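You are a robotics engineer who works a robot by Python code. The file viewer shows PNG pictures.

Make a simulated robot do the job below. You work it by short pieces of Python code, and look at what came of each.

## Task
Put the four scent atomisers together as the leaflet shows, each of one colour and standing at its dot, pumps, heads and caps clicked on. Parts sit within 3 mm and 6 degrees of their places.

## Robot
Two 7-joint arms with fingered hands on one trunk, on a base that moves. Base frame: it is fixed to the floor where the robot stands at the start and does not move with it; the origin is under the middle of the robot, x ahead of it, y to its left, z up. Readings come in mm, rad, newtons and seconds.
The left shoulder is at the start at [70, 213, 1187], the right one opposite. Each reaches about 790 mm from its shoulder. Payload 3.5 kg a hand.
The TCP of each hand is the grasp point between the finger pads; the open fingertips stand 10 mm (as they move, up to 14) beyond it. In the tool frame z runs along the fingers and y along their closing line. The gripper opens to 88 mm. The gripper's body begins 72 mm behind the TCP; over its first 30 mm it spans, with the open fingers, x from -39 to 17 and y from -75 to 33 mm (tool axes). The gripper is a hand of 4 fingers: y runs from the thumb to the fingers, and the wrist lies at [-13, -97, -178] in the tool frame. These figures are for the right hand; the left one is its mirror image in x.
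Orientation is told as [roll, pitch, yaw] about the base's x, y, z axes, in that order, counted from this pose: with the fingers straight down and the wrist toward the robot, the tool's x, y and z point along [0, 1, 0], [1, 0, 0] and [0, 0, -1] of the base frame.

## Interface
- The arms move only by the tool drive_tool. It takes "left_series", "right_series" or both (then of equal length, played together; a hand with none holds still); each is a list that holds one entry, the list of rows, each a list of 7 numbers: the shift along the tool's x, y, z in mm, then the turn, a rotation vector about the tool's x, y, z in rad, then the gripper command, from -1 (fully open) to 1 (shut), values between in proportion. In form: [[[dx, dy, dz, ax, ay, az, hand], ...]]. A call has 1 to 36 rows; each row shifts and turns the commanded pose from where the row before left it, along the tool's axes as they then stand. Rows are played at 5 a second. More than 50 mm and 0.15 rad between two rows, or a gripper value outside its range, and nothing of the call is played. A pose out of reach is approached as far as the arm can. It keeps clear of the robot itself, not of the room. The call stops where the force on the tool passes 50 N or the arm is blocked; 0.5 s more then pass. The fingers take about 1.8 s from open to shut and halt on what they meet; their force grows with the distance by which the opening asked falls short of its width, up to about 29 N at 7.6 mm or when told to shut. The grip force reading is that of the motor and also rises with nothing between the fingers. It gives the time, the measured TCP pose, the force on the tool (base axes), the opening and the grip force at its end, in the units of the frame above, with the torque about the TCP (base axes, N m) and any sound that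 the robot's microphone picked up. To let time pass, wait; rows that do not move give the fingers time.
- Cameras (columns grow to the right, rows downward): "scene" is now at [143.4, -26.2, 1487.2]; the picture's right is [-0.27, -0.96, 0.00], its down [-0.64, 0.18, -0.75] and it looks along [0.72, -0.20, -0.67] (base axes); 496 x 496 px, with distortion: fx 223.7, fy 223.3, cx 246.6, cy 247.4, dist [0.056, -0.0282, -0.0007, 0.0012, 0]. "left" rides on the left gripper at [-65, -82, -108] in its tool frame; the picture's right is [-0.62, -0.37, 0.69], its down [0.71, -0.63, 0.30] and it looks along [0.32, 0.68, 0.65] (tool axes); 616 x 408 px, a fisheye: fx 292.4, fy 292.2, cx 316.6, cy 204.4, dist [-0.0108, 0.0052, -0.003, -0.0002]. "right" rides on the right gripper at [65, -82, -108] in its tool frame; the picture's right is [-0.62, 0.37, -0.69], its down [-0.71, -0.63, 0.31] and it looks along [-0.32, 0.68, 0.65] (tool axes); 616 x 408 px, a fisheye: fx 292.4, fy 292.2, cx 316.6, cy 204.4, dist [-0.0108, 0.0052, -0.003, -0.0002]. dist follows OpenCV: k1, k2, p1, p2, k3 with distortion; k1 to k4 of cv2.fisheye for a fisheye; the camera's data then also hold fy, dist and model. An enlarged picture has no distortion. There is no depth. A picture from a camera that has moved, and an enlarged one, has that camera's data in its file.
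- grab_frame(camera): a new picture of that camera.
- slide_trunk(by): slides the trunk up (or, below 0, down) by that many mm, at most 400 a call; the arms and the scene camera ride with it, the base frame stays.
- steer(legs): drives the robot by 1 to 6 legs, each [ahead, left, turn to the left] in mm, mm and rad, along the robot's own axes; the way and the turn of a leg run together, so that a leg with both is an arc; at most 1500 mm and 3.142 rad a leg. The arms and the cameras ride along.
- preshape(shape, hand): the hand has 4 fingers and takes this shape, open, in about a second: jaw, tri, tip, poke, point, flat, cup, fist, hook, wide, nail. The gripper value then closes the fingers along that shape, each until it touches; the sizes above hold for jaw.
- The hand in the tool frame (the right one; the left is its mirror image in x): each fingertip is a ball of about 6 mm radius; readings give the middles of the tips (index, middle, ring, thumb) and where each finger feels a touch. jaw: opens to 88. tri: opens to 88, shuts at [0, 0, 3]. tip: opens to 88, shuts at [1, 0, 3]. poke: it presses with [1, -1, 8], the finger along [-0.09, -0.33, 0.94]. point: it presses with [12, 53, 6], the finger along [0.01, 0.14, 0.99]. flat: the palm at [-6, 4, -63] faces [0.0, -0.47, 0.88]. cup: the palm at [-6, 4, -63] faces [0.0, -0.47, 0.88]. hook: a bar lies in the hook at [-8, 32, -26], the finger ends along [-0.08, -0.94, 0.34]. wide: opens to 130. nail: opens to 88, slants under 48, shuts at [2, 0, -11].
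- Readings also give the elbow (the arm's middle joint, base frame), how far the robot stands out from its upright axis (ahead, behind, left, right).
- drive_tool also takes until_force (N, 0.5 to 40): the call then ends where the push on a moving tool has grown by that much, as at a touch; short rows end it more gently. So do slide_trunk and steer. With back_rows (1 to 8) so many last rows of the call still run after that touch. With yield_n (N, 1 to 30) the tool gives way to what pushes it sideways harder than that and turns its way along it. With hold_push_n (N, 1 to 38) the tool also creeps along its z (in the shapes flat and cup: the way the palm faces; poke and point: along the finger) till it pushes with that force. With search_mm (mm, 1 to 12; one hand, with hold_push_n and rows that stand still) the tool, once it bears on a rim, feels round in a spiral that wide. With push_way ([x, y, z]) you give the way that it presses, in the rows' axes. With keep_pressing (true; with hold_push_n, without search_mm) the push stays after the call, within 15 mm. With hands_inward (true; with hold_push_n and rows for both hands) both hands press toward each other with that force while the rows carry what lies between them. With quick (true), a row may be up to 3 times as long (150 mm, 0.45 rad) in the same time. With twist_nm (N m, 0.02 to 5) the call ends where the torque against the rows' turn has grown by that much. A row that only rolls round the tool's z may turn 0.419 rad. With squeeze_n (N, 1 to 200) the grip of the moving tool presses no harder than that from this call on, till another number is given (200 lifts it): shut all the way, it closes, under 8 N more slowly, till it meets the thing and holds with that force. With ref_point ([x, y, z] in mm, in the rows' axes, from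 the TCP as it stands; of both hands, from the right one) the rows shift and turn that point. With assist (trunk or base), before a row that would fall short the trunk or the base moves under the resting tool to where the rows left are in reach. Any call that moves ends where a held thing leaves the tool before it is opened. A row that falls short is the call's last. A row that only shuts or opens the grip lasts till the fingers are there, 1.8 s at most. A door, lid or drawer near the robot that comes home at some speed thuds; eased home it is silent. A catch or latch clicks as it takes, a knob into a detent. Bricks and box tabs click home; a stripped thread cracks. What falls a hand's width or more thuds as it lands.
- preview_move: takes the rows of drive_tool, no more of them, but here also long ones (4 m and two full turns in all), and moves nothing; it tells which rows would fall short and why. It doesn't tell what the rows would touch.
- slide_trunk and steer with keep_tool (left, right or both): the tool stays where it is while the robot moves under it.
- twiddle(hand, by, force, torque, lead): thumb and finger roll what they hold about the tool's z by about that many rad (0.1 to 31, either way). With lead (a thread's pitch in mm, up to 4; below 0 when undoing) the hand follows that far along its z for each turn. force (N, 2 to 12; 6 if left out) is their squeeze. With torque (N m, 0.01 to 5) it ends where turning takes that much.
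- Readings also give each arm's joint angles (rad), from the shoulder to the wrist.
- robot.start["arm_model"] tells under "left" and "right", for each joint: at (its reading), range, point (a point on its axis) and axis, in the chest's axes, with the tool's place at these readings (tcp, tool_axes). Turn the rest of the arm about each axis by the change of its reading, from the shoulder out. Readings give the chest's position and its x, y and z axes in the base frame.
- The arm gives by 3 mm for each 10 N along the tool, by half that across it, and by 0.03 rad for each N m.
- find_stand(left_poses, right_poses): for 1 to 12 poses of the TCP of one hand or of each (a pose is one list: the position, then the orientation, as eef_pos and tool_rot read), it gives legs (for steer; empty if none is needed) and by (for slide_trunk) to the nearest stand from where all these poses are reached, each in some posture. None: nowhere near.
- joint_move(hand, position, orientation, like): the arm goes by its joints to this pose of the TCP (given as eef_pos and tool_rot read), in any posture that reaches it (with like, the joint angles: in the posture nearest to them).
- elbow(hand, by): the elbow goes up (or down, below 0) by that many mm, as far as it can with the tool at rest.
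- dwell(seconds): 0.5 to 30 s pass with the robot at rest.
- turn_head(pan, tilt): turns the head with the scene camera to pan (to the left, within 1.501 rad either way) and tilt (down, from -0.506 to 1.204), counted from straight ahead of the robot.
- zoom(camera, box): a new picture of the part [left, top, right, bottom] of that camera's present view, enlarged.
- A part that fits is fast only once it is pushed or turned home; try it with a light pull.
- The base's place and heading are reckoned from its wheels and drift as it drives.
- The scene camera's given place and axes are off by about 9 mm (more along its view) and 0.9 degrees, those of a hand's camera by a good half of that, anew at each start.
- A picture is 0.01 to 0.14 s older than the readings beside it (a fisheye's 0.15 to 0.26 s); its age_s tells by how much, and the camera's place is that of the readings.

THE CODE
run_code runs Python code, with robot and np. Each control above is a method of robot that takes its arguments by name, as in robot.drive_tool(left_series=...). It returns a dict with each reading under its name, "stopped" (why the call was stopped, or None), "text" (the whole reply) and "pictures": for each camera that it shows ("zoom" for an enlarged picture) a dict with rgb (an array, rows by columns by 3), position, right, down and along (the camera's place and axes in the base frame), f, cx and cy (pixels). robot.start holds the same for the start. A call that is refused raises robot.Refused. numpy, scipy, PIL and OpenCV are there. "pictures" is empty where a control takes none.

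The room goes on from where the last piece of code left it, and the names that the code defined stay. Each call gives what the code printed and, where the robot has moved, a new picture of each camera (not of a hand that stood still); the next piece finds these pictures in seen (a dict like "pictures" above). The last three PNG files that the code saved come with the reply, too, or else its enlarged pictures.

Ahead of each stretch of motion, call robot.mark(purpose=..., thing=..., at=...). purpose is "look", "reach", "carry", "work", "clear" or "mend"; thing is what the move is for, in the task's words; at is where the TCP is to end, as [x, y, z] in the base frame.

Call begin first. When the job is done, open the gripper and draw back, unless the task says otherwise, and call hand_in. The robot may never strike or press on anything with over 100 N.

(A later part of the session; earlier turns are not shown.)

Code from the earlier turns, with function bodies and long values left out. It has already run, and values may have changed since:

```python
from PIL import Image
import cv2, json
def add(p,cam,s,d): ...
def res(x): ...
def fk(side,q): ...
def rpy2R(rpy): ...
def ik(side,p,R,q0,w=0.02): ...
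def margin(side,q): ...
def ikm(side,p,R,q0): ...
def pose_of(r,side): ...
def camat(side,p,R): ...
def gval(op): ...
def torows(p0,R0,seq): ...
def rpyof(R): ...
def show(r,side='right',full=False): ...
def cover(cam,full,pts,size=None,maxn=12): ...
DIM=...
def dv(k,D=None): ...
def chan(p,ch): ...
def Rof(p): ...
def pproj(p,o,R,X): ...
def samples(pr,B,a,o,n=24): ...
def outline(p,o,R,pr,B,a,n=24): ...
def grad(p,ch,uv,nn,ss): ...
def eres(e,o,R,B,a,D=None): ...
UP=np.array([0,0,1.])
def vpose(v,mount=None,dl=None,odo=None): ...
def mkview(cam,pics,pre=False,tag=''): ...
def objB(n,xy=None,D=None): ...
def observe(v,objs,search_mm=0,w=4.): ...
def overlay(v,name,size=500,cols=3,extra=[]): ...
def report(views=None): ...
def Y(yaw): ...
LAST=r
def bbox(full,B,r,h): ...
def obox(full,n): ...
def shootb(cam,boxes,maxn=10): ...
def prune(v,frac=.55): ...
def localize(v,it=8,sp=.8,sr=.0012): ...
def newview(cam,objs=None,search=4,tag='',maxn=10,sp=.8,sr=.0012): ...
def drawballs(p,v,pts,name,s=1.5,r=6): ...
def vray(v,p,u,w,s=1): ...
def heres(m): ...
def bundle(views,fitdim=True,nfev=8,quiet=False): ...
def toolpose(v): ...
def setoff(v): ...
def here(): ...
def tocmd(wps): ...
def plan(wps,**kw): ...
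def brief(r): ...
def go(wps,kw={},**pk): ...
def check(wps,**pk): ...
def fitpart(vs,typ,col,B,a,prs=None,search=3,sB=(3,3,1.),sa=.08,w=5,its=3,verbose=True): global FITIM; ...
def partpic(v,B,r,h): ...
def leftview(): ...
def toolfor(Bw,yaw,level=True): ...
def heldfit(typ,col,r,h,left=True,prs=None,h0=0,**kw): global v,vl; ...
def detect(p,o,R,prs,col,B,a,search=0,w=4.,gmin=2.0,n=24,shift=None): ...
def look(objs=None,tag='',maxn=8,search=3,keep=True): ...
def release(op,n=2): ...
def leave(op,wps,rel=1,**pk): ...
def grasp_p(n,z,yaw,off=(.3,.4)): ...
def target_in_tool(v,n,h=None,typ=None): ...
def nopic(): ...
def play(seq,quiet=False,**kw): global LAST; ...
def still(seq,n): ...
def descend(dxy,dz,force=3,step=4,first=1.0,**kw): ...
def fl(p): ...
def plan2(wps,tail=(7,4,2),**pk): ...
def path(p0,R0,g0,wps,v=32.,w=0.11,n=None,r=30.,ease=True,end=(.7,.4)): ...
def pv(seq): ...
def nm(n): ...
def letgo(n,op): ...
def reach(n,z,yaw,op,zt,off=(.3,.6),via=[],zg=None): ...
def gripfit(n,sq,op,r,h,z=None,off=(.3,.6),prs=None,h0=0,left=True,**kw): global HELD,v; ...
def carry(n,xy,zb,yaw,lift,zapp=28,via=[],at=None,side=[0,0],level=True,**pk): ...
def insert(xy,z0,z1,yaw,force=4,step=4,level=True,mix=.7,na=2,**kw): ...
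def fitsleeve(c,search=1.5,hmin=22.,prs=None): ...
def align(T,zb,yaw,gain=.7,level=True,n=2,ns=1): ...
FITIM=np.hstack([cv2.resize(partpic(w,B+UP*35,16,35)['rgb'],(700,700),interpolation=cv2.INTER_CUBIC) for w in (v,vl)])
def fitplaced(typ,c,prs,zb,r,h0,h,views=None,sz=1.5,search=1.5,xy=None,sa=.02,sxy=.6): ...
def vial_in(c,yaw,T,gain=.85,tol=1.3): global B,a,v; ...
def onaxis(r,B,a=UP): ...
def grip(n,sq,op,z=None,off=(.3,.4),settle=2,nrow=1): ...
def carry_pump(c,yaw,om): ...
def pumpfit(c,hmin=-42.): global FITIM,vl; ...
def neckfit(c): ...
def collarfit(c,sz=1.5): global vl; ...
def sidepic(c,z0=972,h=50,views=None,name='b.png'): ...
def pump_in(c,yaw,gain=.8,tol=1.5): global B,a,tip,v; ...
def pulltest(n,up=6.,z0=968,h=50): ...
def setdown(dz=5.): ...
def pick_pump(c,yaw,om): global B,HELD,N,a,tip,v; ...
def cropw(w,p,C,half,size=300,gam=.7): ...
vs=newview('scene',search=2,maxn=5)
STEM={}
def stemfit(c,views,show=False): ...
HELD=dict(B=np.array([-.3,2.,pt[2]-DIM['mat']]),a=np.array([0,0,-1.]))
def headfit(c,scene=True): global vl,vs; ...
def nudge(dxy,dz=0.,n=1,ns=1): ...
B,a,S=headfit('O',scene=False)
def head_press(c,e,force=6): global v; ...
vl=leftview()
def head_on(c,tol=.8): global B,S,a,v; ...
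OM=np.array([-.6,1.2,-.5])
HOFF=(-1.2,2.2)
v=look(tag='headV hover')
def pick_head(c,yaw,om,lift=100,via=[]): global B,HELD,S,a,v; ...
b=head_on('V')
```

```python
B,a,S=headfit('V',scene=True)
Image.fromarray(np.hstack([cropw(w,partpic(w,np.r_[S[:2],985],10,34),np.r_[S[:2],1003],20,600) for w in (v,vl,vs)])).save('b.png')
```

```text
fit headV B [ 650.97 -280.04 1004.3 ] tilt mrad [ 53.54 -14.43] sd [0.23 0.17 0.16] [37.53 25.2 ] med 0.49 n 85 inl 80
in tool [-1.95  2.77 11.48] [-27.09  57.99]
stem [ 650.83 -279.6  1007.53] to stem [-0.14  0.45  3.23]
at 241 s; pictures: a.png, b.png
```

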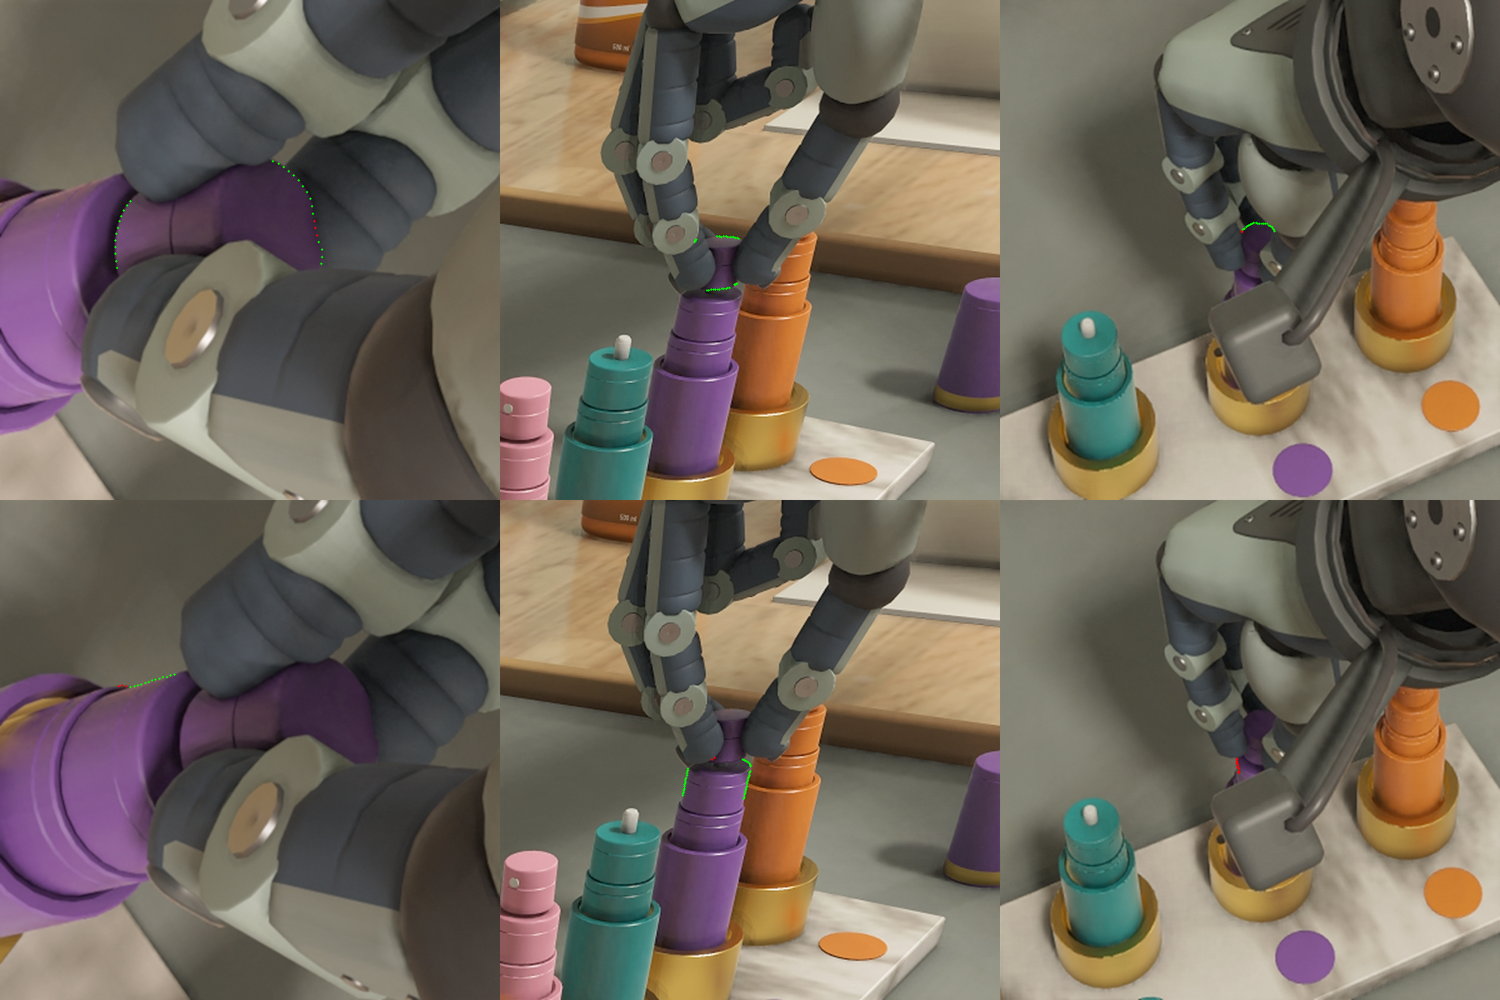

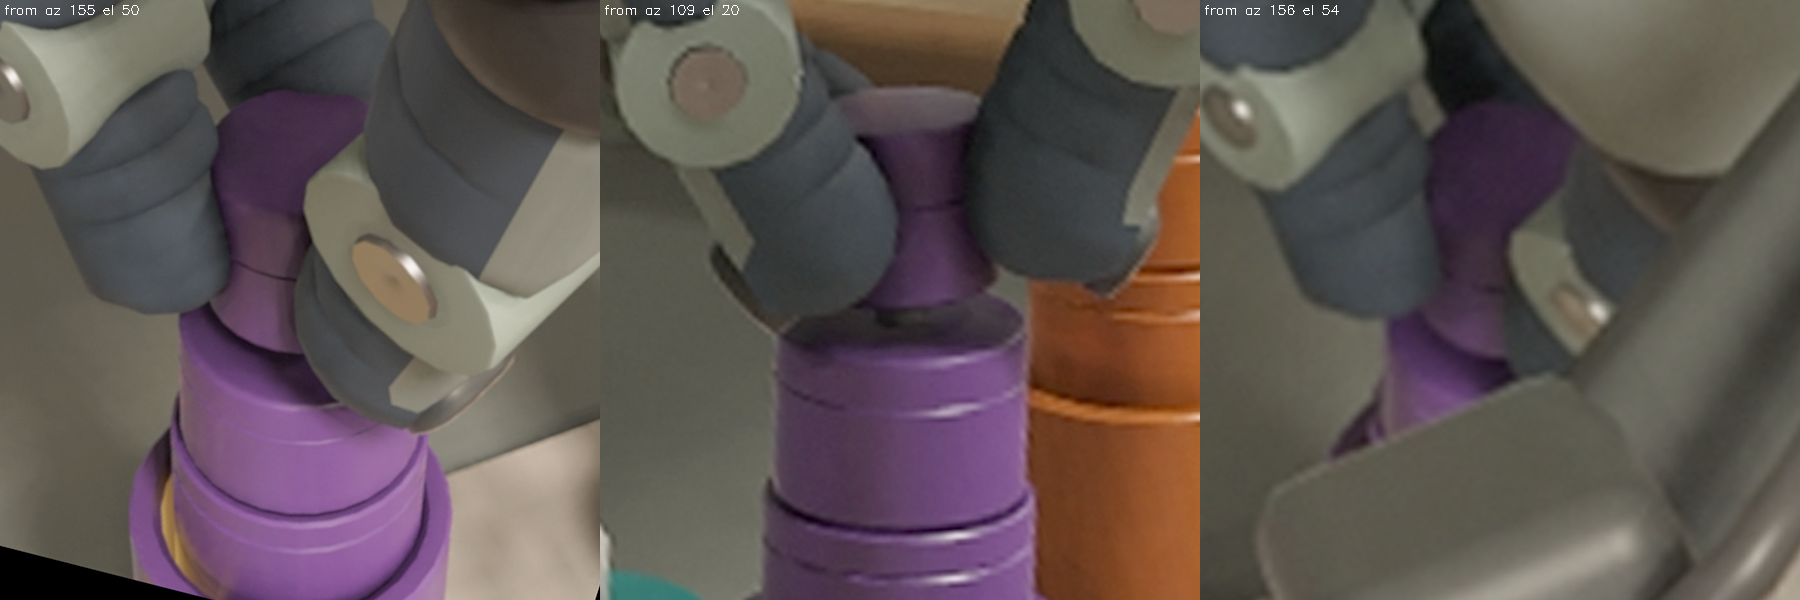

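```python
HELD['a']=np.array([-.015,.05,-1]); HELD['a']/=np.linalg.norm(HELD['a'])
p1,R1_=toolfor([B[0]+.6,B[1]+.8,B[2]],.2)
seq=plan([(p1,R1_,None)],n=2); q,Q,g=seq[-1]; seq+=[(q-UP*1.5*(i+1),Q,g) for i in range(4)]
r=play(seq,until_force=8)
v=look(tag='head on',maxn=7,keep=False); B,a,S=headfit('V',scene=False)
Image.fromarray(np.hstack([cropw(w,partpic(w,np.r_[S[:2],985],10,34),np.r_[S[:2],1003],20,600) for w in (v,vl)])).save('a.png')
```

```text
time: 242.3 | eef_pos: [646.9, -277.8, 1014.2] | tool_rot: [-0.015, -0.045, 0.207] | ft_force: [0.3, -0.2, 5.4] | moment: [0.02, 0.02, -0.03] | opening: 3.6 | grasp_force: 7.9 | fingertips: [[6.4, 6.9, 3.1], [-6.7, 7.9, 3.3], [-21.7, -3.4, -54.9], [0.9, -8.5, 2.3]] | touch: [[5.1, 4.8, 2.7], [-3.8, 6.4, 6.4], -, [-0.1, -4.9, 2.9]] | joint angles: [2.384, 0.852, 0.869, 2.396, 0.948, 0.342, -0.363] | heard: snap
view ['dotT', 'dotV', 'dotP', 'ringT', 'ringV', 'ringP', 'dotO', 'ringO'] med 0.44 dl [ 0.41 -0.22 -0.04] [-0.15 -0.9   0.95] sd [0.45 0.31 0.21] 
  tool [ 647.07 -277.96 1013.38] [-14.22 -44.26 204.65] off [-0.31  2.7   3.43]
fit headV B [ 650.87 -279.24 1002.2 ] tilt mrad [ 12.64 -28.52] sd [0.28 0.22 0.21] [38.59 31.79] med 0.32 n 50 inl 46
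in tool [-1.86  2.96 11.35] [-44.69  50.8 ]
stem [ 650.38 -278.85 1007.7 ] to stem [-0.49  0.39  5.5 ]
at 242 s; pictures: scene, right, a.png
```

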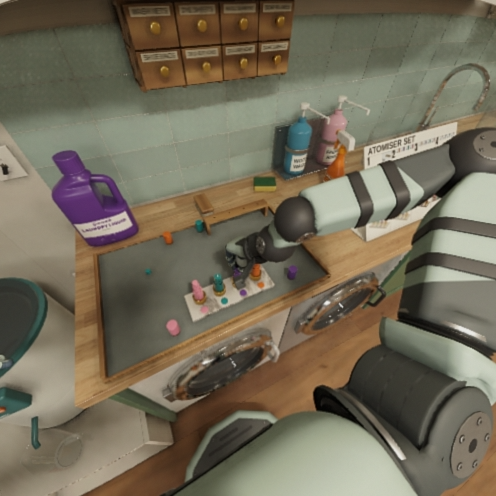

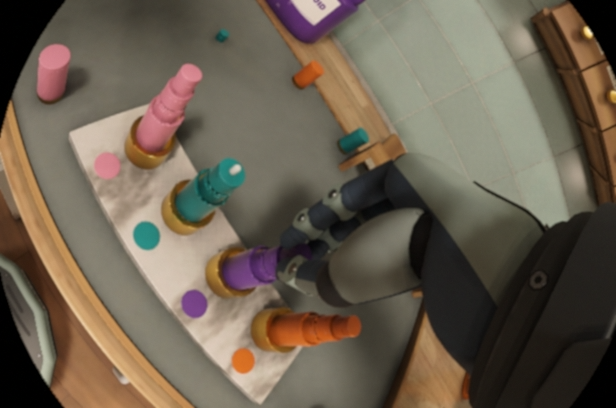

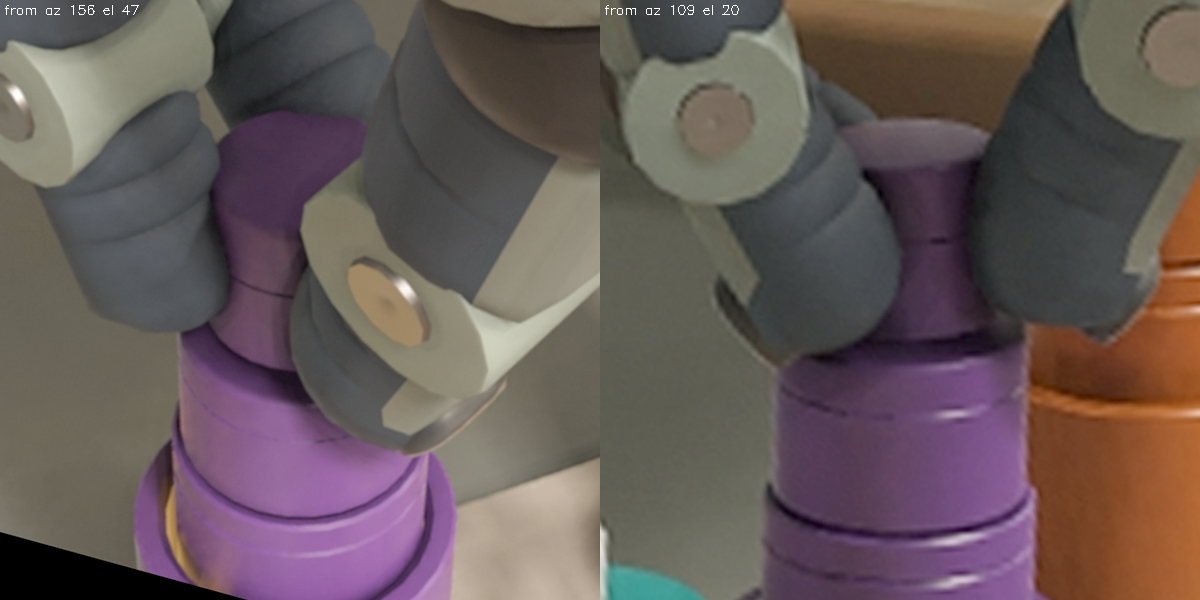

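```python
pulltest('headV',9,z0=972,h=50)
```

```text
time: 243.2 | eef_pos: [646.2, -278.3, 1019.0] | tool_rot: [-0.013, -0.039, 0.205] | ft_force: [0.2, -0.1, 0.3] | moment: [-0.05, -0.02, -0.03] | opening: 4.0 | grasp_force: 7.9 | fingertips: [[6.4, 6.9, 3.1], [-7.0, 9.2, 2.9], [-21.7, -3.4, -54.9], [0.9, -8.5, 2.3]] | touch: [[4.5, 5.8, 3.2], [-5.2, 5.8, 4.9], -, [-0.1, -5.0, 2.8]] | joint angles: [2.407, 0.855, 0.874, 2.395, 0.958, 0.314, -0.361]
at 244 s; pictures: scene, right, a.png
```

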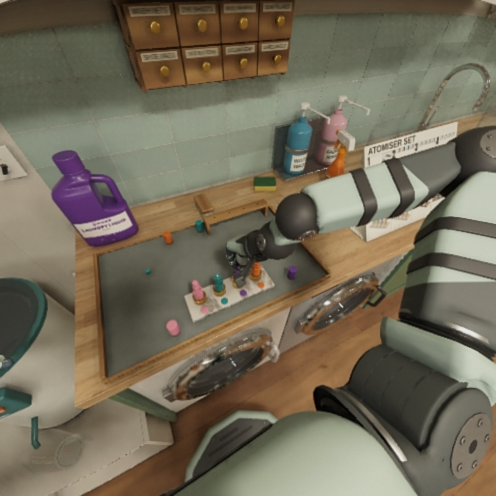

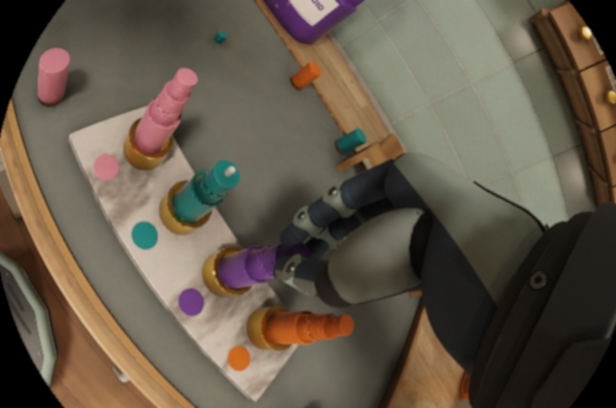

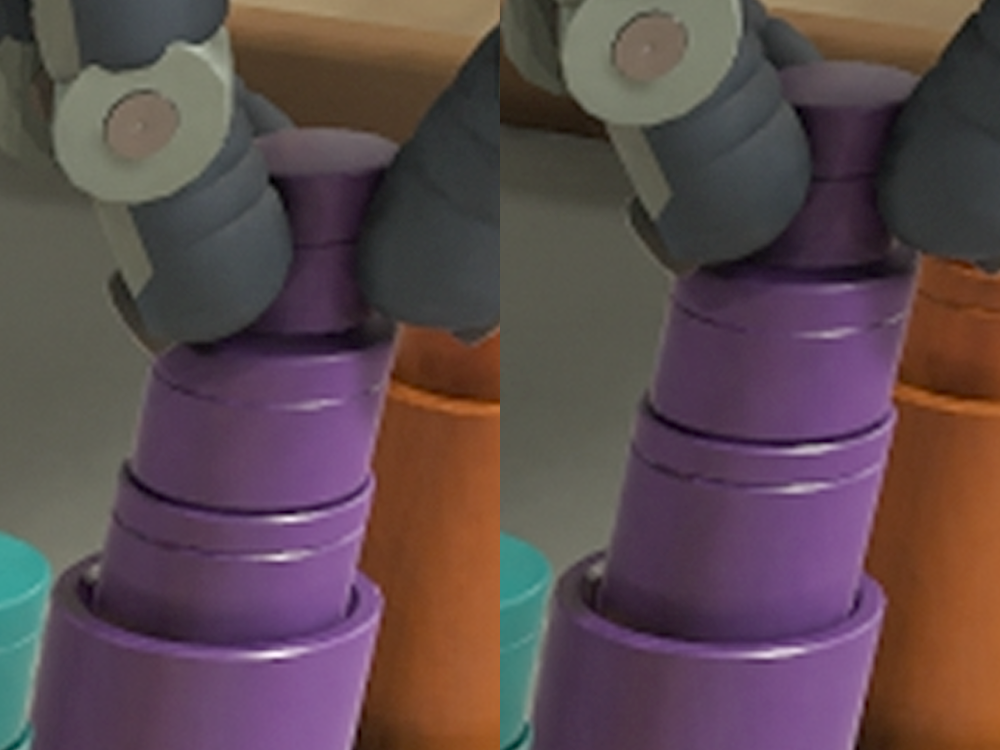

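```python
setdown(6); letgo('headV',24)
OM=np.array([-.6,2.4,-.5])
reach('headT',939,.3,26,1045,off=HOFF,zg=1020)
v=look(tag='headT hover'); print('in tool',target_in_tool(v,'headT')); nopic()
```

```text
time: 244.9 | eef_pos: [645.0, -278.8, 1014.6] | tool_rot: [-0.013, -0.04, 0.205] | ft_force: [-0.1, -0.2, 1.9] | moment: [0.02, -0.02, 0.0] | opening: 4.7 | grasp_force: 8.3 | fingertips: [[6.4, 6.9, 3.1], [-7.6, 7.9, 2.7], [-21.7, -3.4, -54.9], [0.0, -9.7, 2.5]] | touch: [[4.6, 6.1, 3.1], [-4.7, 6.4, 5.0], -, [0.1, -5.7, 2.6]] | joint angles: [2.393, 0.852, 0.867, 2.4, 0.949, 0.335, -0.36] | stopped in row 2 (right hand): the force on the tool changed by as much as was asked; the commanded pose now lies on the row's line, as far along as the tool got
time: 250.2 | eef_pos: [810.0, -61.4, 935.0] | tool_rot: [-0.002, 0.0, 0.297] | ft_force: [0.0, 0.4, 0.2] | moment: [0.0, 0.01, 0.01] | opening: 23.8 | grasp_force: 0.1 | fingertips: [[7.1, 18.1, 4.7], [-6.3, 17.9, 3.0], [-20.8, -7.1, -46.8], [0.1, -19.1, 3.6]] | joint angles: [1.897, -0.007, 0.932, 1.309, 0.716, 0.101, -0.464]
view ['headT'] med 0.40 dl [0.85 0.1  0.57] [ 0.11 -0.6   0.16] sd [0.52 0.46 0.53] 
  tool [811.12 -61.67 935.69] [ -1.68  -0.59 295.52] off [-1.24  2.45 -3.81]
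in tool [-1.42  2.81  0.  ]
at 250 s; pictures: scene, right, a.png
```

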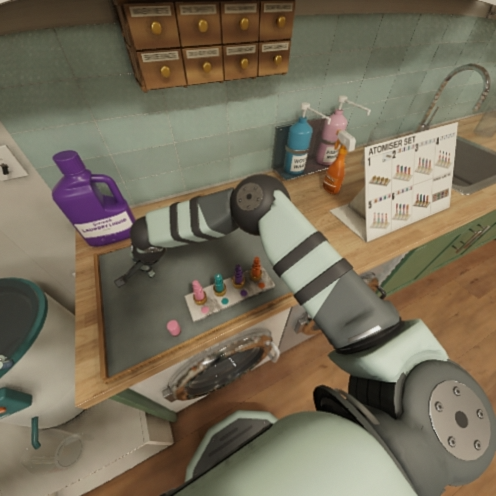

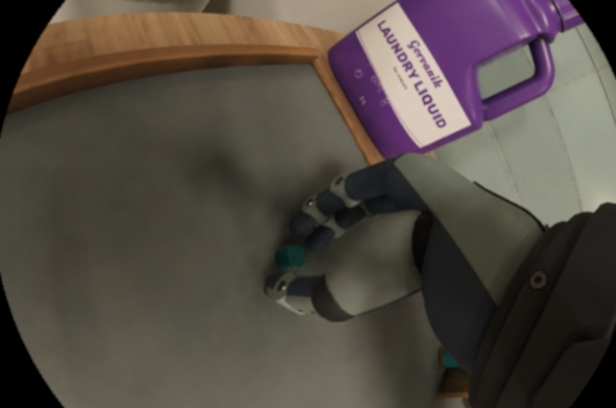

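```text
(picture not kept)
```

```python
pick_head('T',.25,[-.5,2.9,-3.2],lift=100)
```

```text
time: 252.7 | eef_pos: [811.1, -60.8, 931.9] | tool_rot: [-0.002, 0.0, 0.297] | ft_force: [0.4, 0.0, -0.1] | mean force: [0.0, 0.27, -0.09] | moment: [0.02, 0.0, 0.01] | opening: 4.0 | grasp_force: 5.5 | fingertips: [[6.7, 7.2, 4.2], [-7.7, 7.6, 2.9], [-20.9, -6.6, -52.2], [-0.2, -9.1, 3.4]] | touch: [[4.6, 3.7, 4.3], [-3.9, 6.1, 3.6], -, [-0.6, -6.1, 2.9]] | joint angles: [1.894, -0.009, 0.93, 1.307, 0.71, 0.103, -0.466]
time: 256.4 | eef_pos: [649.6, -220.9, 1025.4] | tool_rot: [-0.002, 0.005, 0.253] | ft_force: [-0.1, 0.5, -0.2] | moment: [-0.03, -0.01, 0.01] | opening: 4.1 | grasp_force: 5.9 | fingertips: [[6.7, 7.2, 4.2], [-7.7, 7.6, 2.9], [-20.6, -5.7, -53.8], [-0.2, -9.1, 3.4]] | touch: [[4.8, 3.2, 4.2], [-4.1, 6.0, 2.7], -, [0.8, -6.0, 3.2]] | joint angles: [2.354, 0.642, 0.974, 2.321, 0.953, 0.236, -0.227]
view ['dotP', 'dotT', 'ringP', 'ringT', 'dotV', 'capP', 'ringV', 'dotO', 'ringO', 'capO'] med 0.45 dl [-1.07 -1.22  0.51] [ 0.42 -0.95 -2.11] sd [0.08 0.2  0.1 ] 
  tool [ 649.29 -220.99 1025.18] [ -0.44   3.92 250.87] off [-1.11  3.23 -1.53]
fit headT B [ 651.6 -222.  1012.6] tilt mrad [-7.2  21.53] sd [0.23 0.14 0.13] [38.06 24.32] med 0.51 n 83 inl 77
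in tool [-1.54  2.04 12.58] [22.21 -5.55]
fit headT B [ 651.58 -222.   1012.61] tilt mrad [-5.04 20.85] sd [0.2  0.14 0.12] [31.11 22.38] med 0.47 n 83 inl 78
in tool [-1.54  2.02 12.56] [21.02 -3.63]
stem [ 652.4  -222.94 1007.7 ] to stem [ 0.82 -0.94 -4.92]
at 256 s; pictures: scene, right, a.png
```

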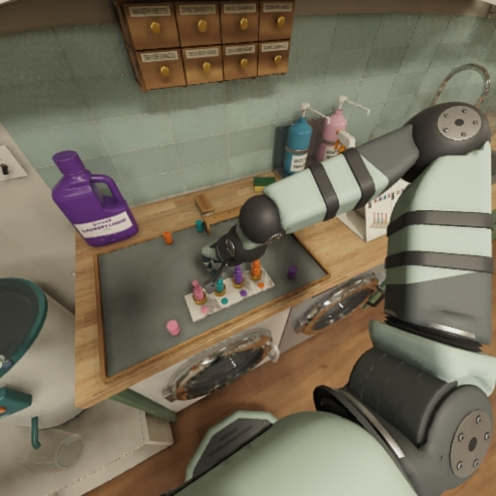

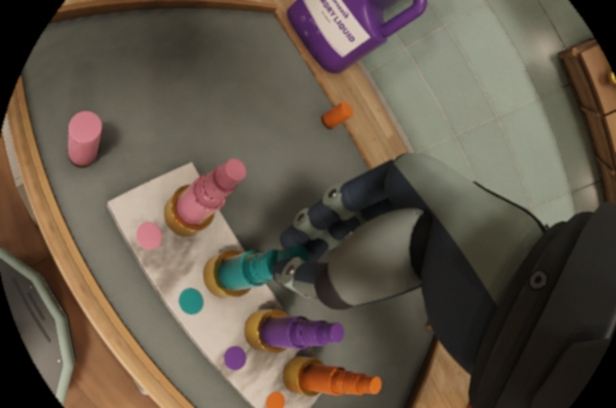

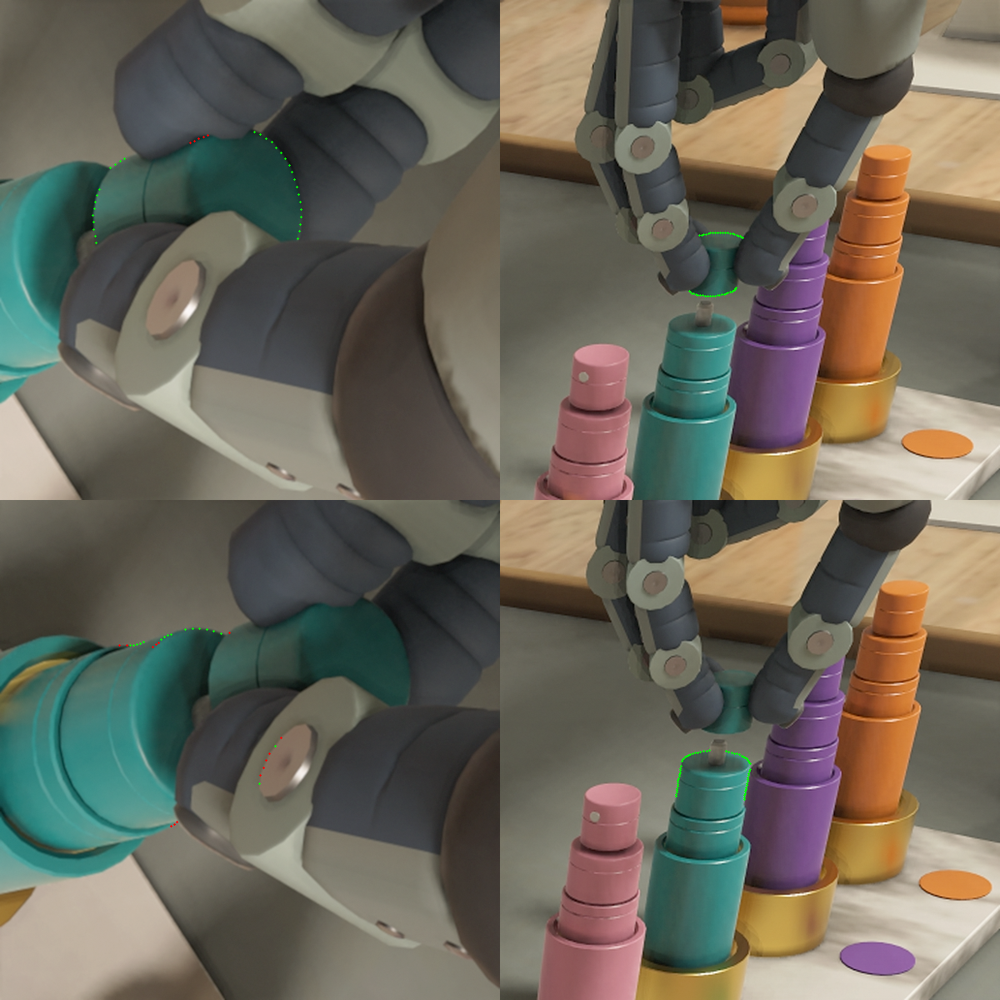

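```python
def head_on(c,tol=.9):
    global v,B,a,S
    for k in range(3):
        e=S-B
        if np.hypot(*e[:2])<tol and (k>0 or -e[2]<3.5): break
        nudge(e[:2]*.8,min(0,e[2]+2.6),n=2 if np.linalg.norm(e)>3 else 1)
        v=look(tag='head over2',maxn=8,keep=False); B,a,S=headfit(c,scene=False)
    else: return False
    b=head_press(c,e,force=7); return b
b=head_on('T')
if b is not False and 'snap' in LAST['text']: pulltest('headT',6 if LAST['stopped'] else 8,z0=972,h=50)
```

```text
time: 257.1 | eef_pos: [649.6, -224.1, 1024.3] | tool_rot: [-0.001, 0.005, 0.253] | ft_force: [0.4, 0.0, -1.2] | moment: [-0.01, -0.02, 0.01] | opening: 4.1 | grasp_force: 6.2 | fingertips: [[6.7, 7.2, 4.2], [-7.7, 7.6, 2.9], [-20.6, -5.7, -53.8], [-0.2, -9.1, 3.4]] | touch: [[5.5, 3.6, 3.8], [-3.9, 5.8, 2.9], -, [0.3, -6.2, 2.4]] | joint angles: [2.351, 0.649, 0.969, 2.325, 0.949, 0.243, -0.232]
view ['dotP', 'dotT', 'ringP', 'ringT', 'dotV', 'capP', 'ringV', 'dotO', 'ringO', 'capO'] med 0.42 dl [0.11 0.77 0.12] [-0.62  0.11  0.64] sd [0.08 0.2  0.1 ] 
  tool [ 649.77 -221.62 1023.07] [  0.     4.97 251.57] off [-1.29  3.35 -1.32]
fit headT B [ 651.97 -222.67 1010.54] tilt mrad [-1.37 27.67] sd [0.21 0.17 0.12] [32.9  24.25] med 0.47 n 83 inl 77
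in tool [-1.57  1.93 12.52] [27.14  0.59]
stem [ 652.42 -222.94 1007.71] to stem [ 0.44 -0.27 -2.83]
time: 259.2 | eef_pos: [649.5, -221.4, 1015.2] | tool_rot: [-0.001, 0.001, 0.252] | ft_force: [-0.3, -0.6, 1.4] | moment: [0.01, 0.02, -0.01] | opening: 4.4 | grasp_force: 7.6 | fingertips: [[6.7, 7.2, 4.2], [-7.8, 8.1, 3.6], [-21.4, -4.7, -55.1], [1.5, -8.8, 2.2]] | touch: [[5.6, 4.2, 4.2], [-4.9, 5.9, 3.6], -, [0.8, -4.9, 2.5]] | joint angles: [2.332, 0.639, 0.956, 2.327, 0.939, 0.276, -0.229] | heard: snap | stopped in row 7 (right hand): the force on the tool changed by as much as was asked; the commanded pose now lies on the row's line, as far along as the tool got
view ['dotP', 'dotT', 'ringP', 'ringT', 'dotV', 'capP', 'ringV', 'ringO'] med 0.39 dl [-0.26  0.03  0.04] [ 1.96 -1.3  -0.44] sd [0.36 0.24 0.15] 
  tool [ 649.99 -221.55 1014.51] [ -0.67  -0.73 250.67] off [-1.29  3.55 -0.69]
head by hand [ 652.26 -222.6  1001.99]
time: 259.8 | eef_pos: [649.0, -221.9, 1020.5] | tool_rot: [-0.001, 0.001, 0.252] | ft_force: [1.1, -0.5, 0.3] | moment: [-0.01, 0.03, 0.03] | opening: 4.8 | grasp_force: 5.9 | fingertips: [[7.1, 5.5, 3.6], [-7.8, 8.1, 3.6], [-21.4, -4.7, -55.1], [0.2, -10.3, 2.0]] | touch: [[3.5, 4.2, 2.8], [-4.9, 4.8, 4.3], -, [0.2, -5.1, 3.5]] | joint angles: [2.347, 0.646, 0.96, 2.323, 0.942, 0.257, -0.234]
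at 260 s; pictures: scene, right, a.png
```

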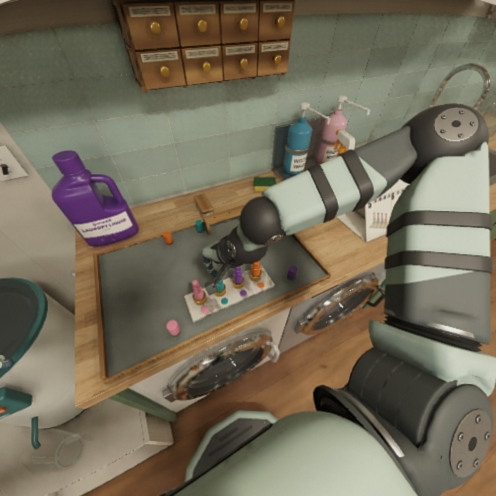

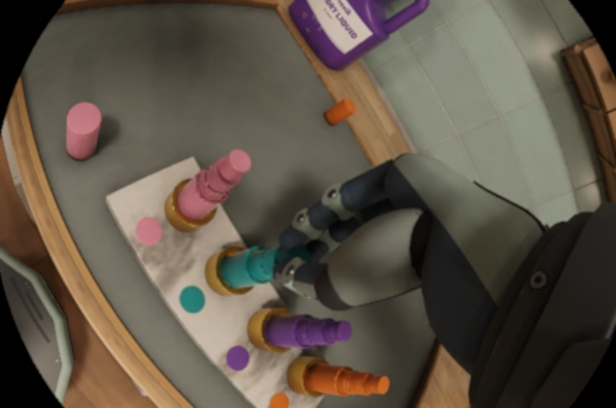

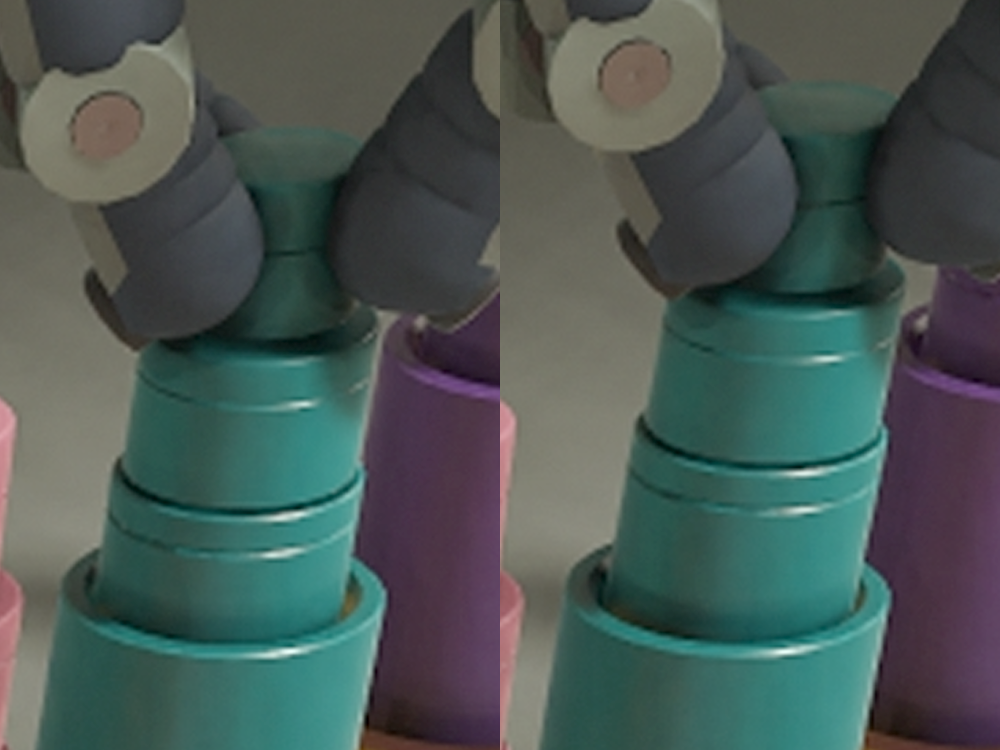

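```python
setdown(5); letgo('headT',24)
OM=np.array([-1.3,1.8,-1.5]); COFF=(-.4,2.2)
reach('capP',956.5,.45,39,1045,off=COFF,zg=1035)
v=look(tag='capP grasp'); print('in tool',target_in_tool(v,'capP'))
vl=leftview(); vs=newview('scene',search=2,maxn=5)
TOP={}
def topfit(c,views,show=True):
    B=np.r_[STEM[c][:2],990.2]; vs_=[(w,partpic(w,B-UP*3,10,30)) for w in views]
    prs=[('side',1.,'pump_h','pump_r','c'),('far',12.+DIM['head_h'],None,'head_r','c'),('side',13.,23.,'head_r','c')]
    B,a=fitpart(vs_,'pump',c,B,UP,prs=prs,search=1.5,sB=(1,1,.7),sa=.012,verbose=show); TOP[c]=B+a*6; return B,a
ims=[]
for c in 'TVO':
    topfit(c,(vl,vs)); ims.append(cv2.resize(FITIM,(800,400)))
topfit('P',(vl,vs)); ims.append(cv2.resize(FITIM,(800,400)))
Image.fromarray(np.vstack([np.hstack(ims[:2]),np.hstack(ims[2:])])).save('a.png'); print(TOP)
```

```text
time: 260.6 | eef_pos: [651.9, -222.6, 1015.8] | tool_rot: [-0.001, 0.001, 0.252] | ft_force: [0.8, -0.2, 0.1] | moment: [-0.02, -0.05, 0.02] | opening: 4.6 | grasp_force: 5.7 | fingertips: [[7.1, 5.5, 3.6], [-7.8, 8.1, 3.6], [-20.9, -4.2, -53.5], [0.2, -10.3, 2.0]] | touch: [[3.4, 3.8, 3.7], [-5.1, 5.3, 3.7], -, [0.4, -6.3, 2.6]] | joint angles: [2.335, 0.641, 0.953, 2.323, 0.935, 0.272, -0.236]
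time: 265.1 | eef_pos: [602.5, -85.2, 958.1] | tool_rot: [0.003, 0.006, 0.452] | ft_force: [0.4, -0.3, 1.2] | moment: [-0.05, -0.02, 0.0] | opening: 38.2 | grasp_force: 0.0 | fingertips: [[7.7, 24.3, 3.6], [-6.3, 24.6, 2.9], [-20.7, -5.7, -46.6], [0.3, -26.1, 2.9]] | joint angles: [2.159, 0.138, 1.045, 2.258, 0.89, 0.438, 0.012]
view ['capP', 'dotP', 'ringP', 'dotT', 'ringT'] med 0.50 dl [ 0.51 -0.13  0.17] [-2.02 -0.44 -1.22] sd [0.33 0.2  0.27] 
  tool [603.43 -85.63 957.95] [  1.64   9.34 450.8 ] off [-0.85  0.56 -0.05]
in tool [ 0.92  2.33 -0.02]
fit pumpT B [ 652.86 -222.84  990.31] tilt mrad [2.29 1.55] sd [0.41 0.83 0.35] [11.55 11.84] med 0.40 n 33 inl 33
fit pumpV B [ 650.8  -278.44  989.83] tilt mrad [0.73 1.48] sd [0.38 0.86 0.33] [11.49 11.85] med 0.21 n 44 inl 37
fit pumpO B [ 650.09 -333.95  990.27] tilt mrad [-2.68 -3.73] sd [0.46 0.32 0.61] [11.02  9.72] med 0.92 n 94 inl 85
fit pumpP B [ 653.94 -167.    990.65] tilt mrad [ 0.75 -0.13] sd [0.47 0.82 0.39] [11.68 11.91] med 0.09 n 16 inl 16
{'T': array([ 652.87, -222.83,  996.31]), 'V': array([ 650.8 , -278.43,  995.83]), 'O': array([ 650.07, -333.97,  996.27]), 'P': array([ 653.95, -167.  ,  996.65])}
at 265 s; pictures: scene, right, a.png
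```

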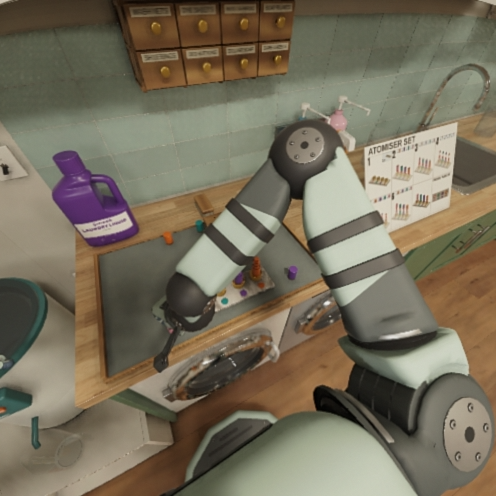

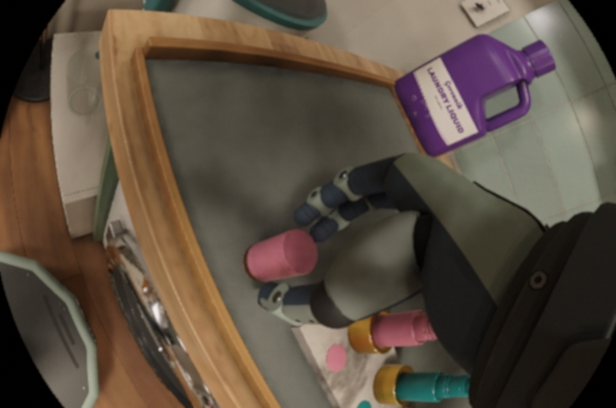

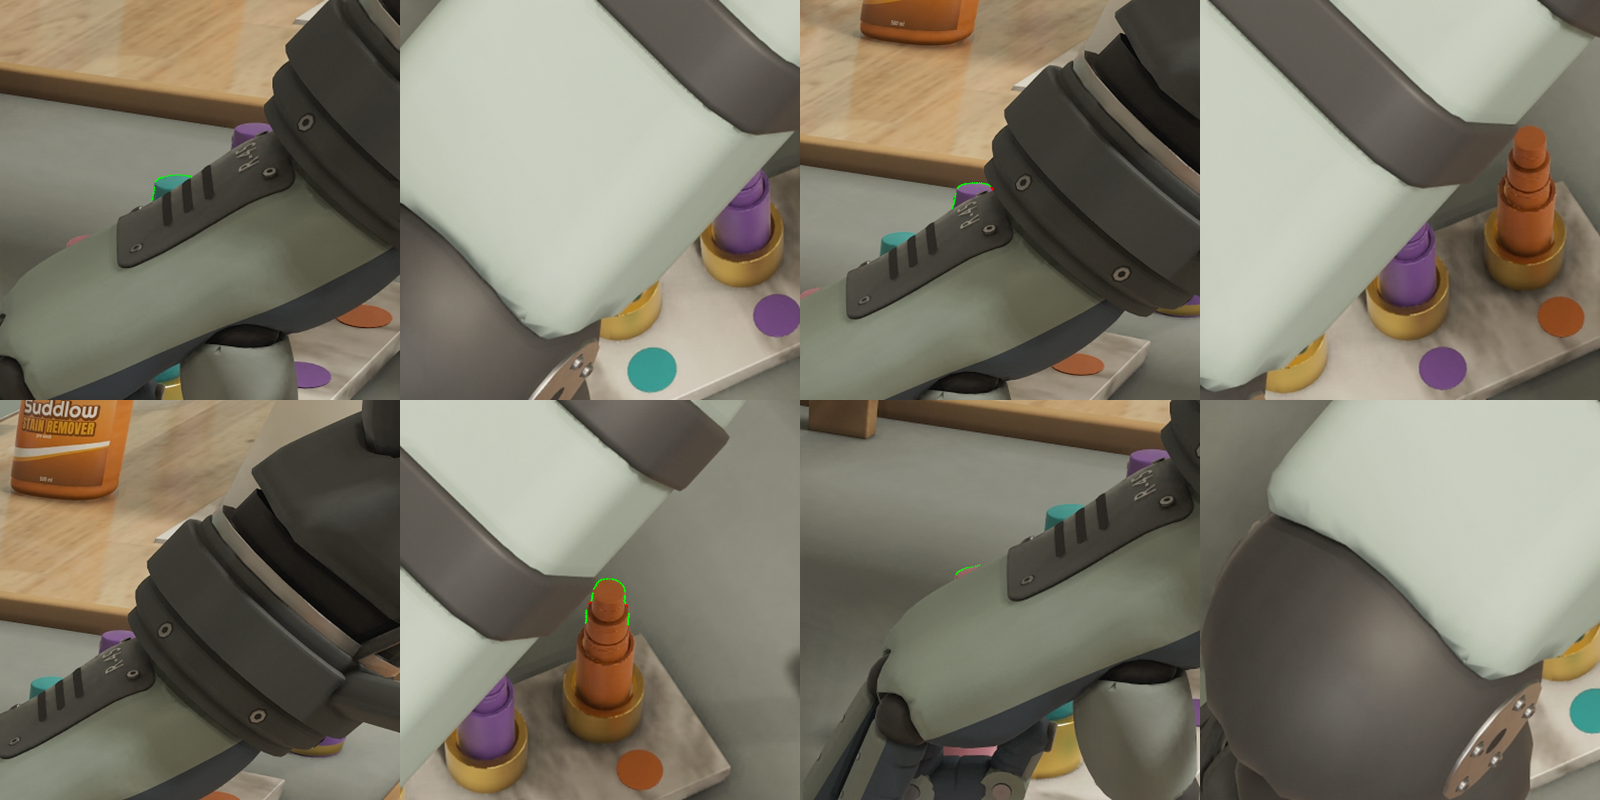

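```python
print(DIM, COFF)
for cam in ['scene','left','right']:
    r=robot.grab_frame(camera=cam); p=list(r['pictures'].values())[0]; Image.fromarray(p['rgb']).resize((p['rgb'].shape[1]*2,p['rgb'].shape[0]*2),Image.BICUBIC).save(cam+'.png')
```

```text
{'mat': 919.9469678799893, 'sl_r': 11.900838143317758, 'sl_h': 49.58360658144615, 'sl_b': 0.0, 'vial_r': 9.065695352773288, 'vial_h': 56.63397424798816, 'vial_l': 20.14302930483522, 'neck_r': 5.172557521376393, 'neck_h': 64.6028810257463, 'cap_r': 11.888101695904592, 'cap_h': 39.46866587608097, 'cap_b': 5.578541653411303, 'head_r': 6.365170160390281, 'head_h': 11.512643933503831, 'head_b': 0.0, 'pump_r': 8.264846171220052, 'pump_h': 11.557683140741645, 'rack': 975.9817393365385, 'stem_r': 1.7, 'stem_h': 17.0, 'ring_r': 17.237115993462865, 'ring_h': 19.21254016875948, 'plate': 930.0491199617661, 'dot_r': 9.916285717991464, 'ring_t': 17.339355906955973, 'tube_r': 1.42} (-0.4, 2.2)
at 265 s; pictures: scene.png, left.png, right.png
```

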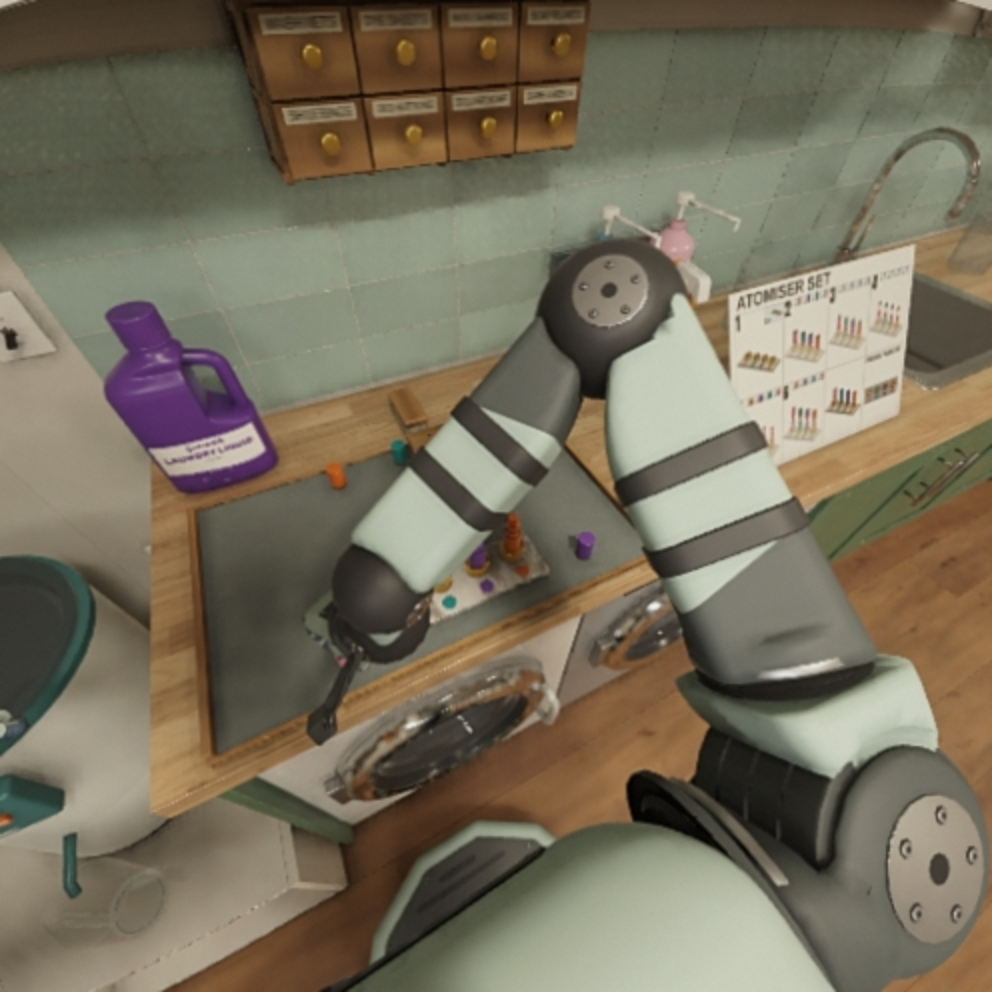

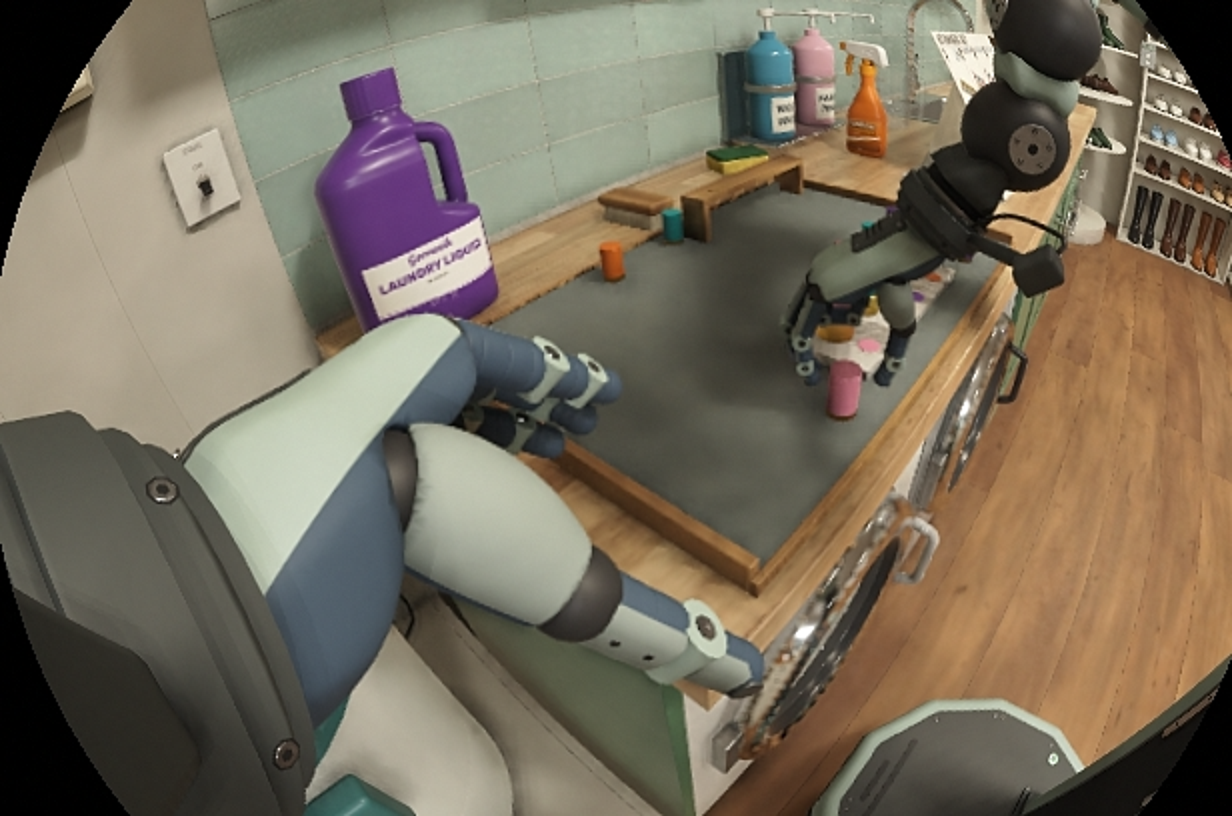

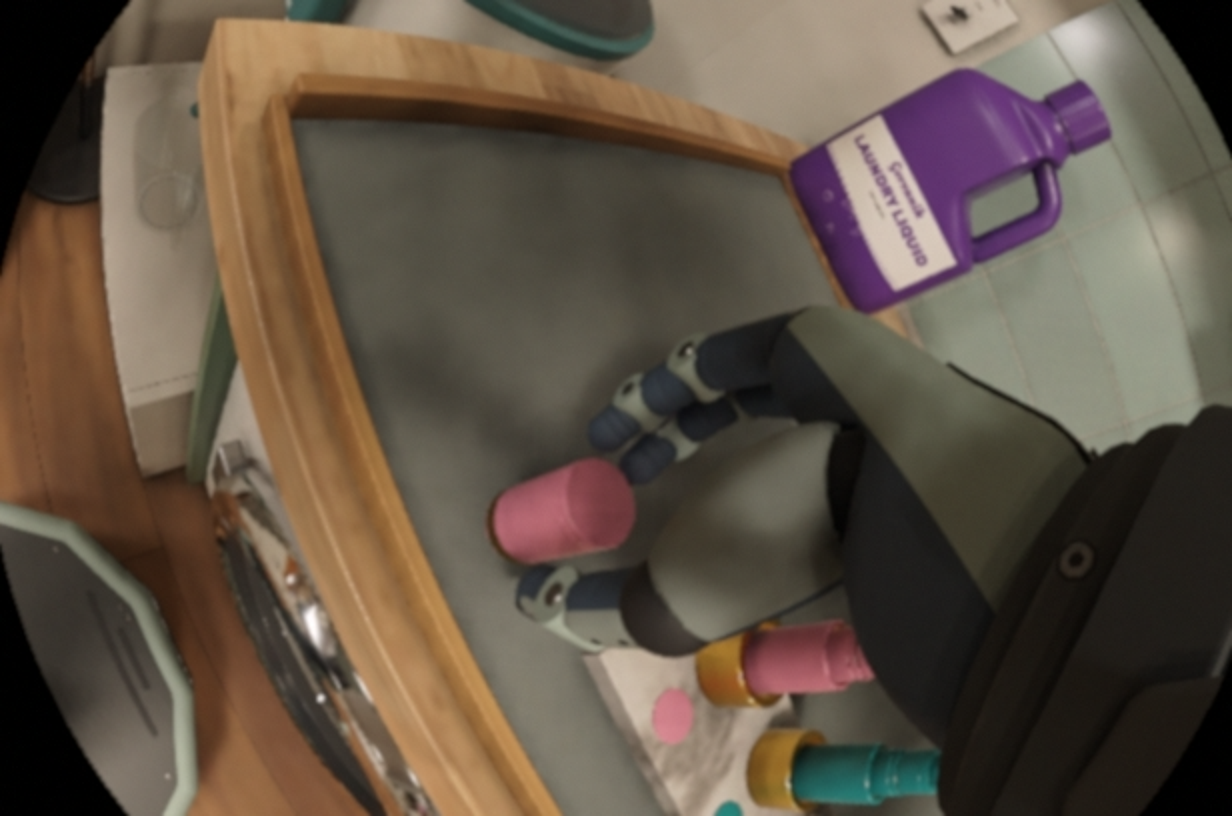

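```python
B,a=gripfit('capP',10,31,12,40,z=955.5,off=COFF)
```

```text
time: 267.0 | eef_pos: [602.7, -82.5, 955.9] | tool_rot: [0.003, 0.006, 0.452] | ft_force: [-0.1, 1.0, 0.3] | mean force: [0.17, 0.04, 0.29] | moment: [0.02, 0.0, -0.02] | opening: 19.4 | grasp_force: 9.2 | fingertips: [[6.7, 14.2, 3.2], [-6.7, 15.1, 3.1], [-21.2, -6.3, -50.4], [0.4, -15.3, 1.3]] | touch: [[6.4, 11.7, 3.5], [-5.1, 12.5, 2.7], -, [-1.2, -10.7, 2.0]] | joint angles: [2.152, 0.127, 1.042, 2.253, 0.89, 0.445, 0.016]
view ['dotP', 'ringP', 'dotT', 'ringT'] med 0.38 dl [ 0.9  -0.75 -0.76] [ 0.16  0.06 -0.1 ] sd [0.44 0.34 0.53] 
  tool [602.69 -84.38 954.4 ] [  3.91   6.76 452.05] off [-1.14  0.57 -1.17]
fit capP B [604.52 -84.52 920.29] tilt mrad [25.91 -9.98] sd [0.12 0.1  0.08] [5.66 4.31] med 0.49 n 164 inl 161
in tool [-1.07  1.82 34.1 ] [-16.39  12.19]
at 267 s; pictures: scene, right, a.png
```

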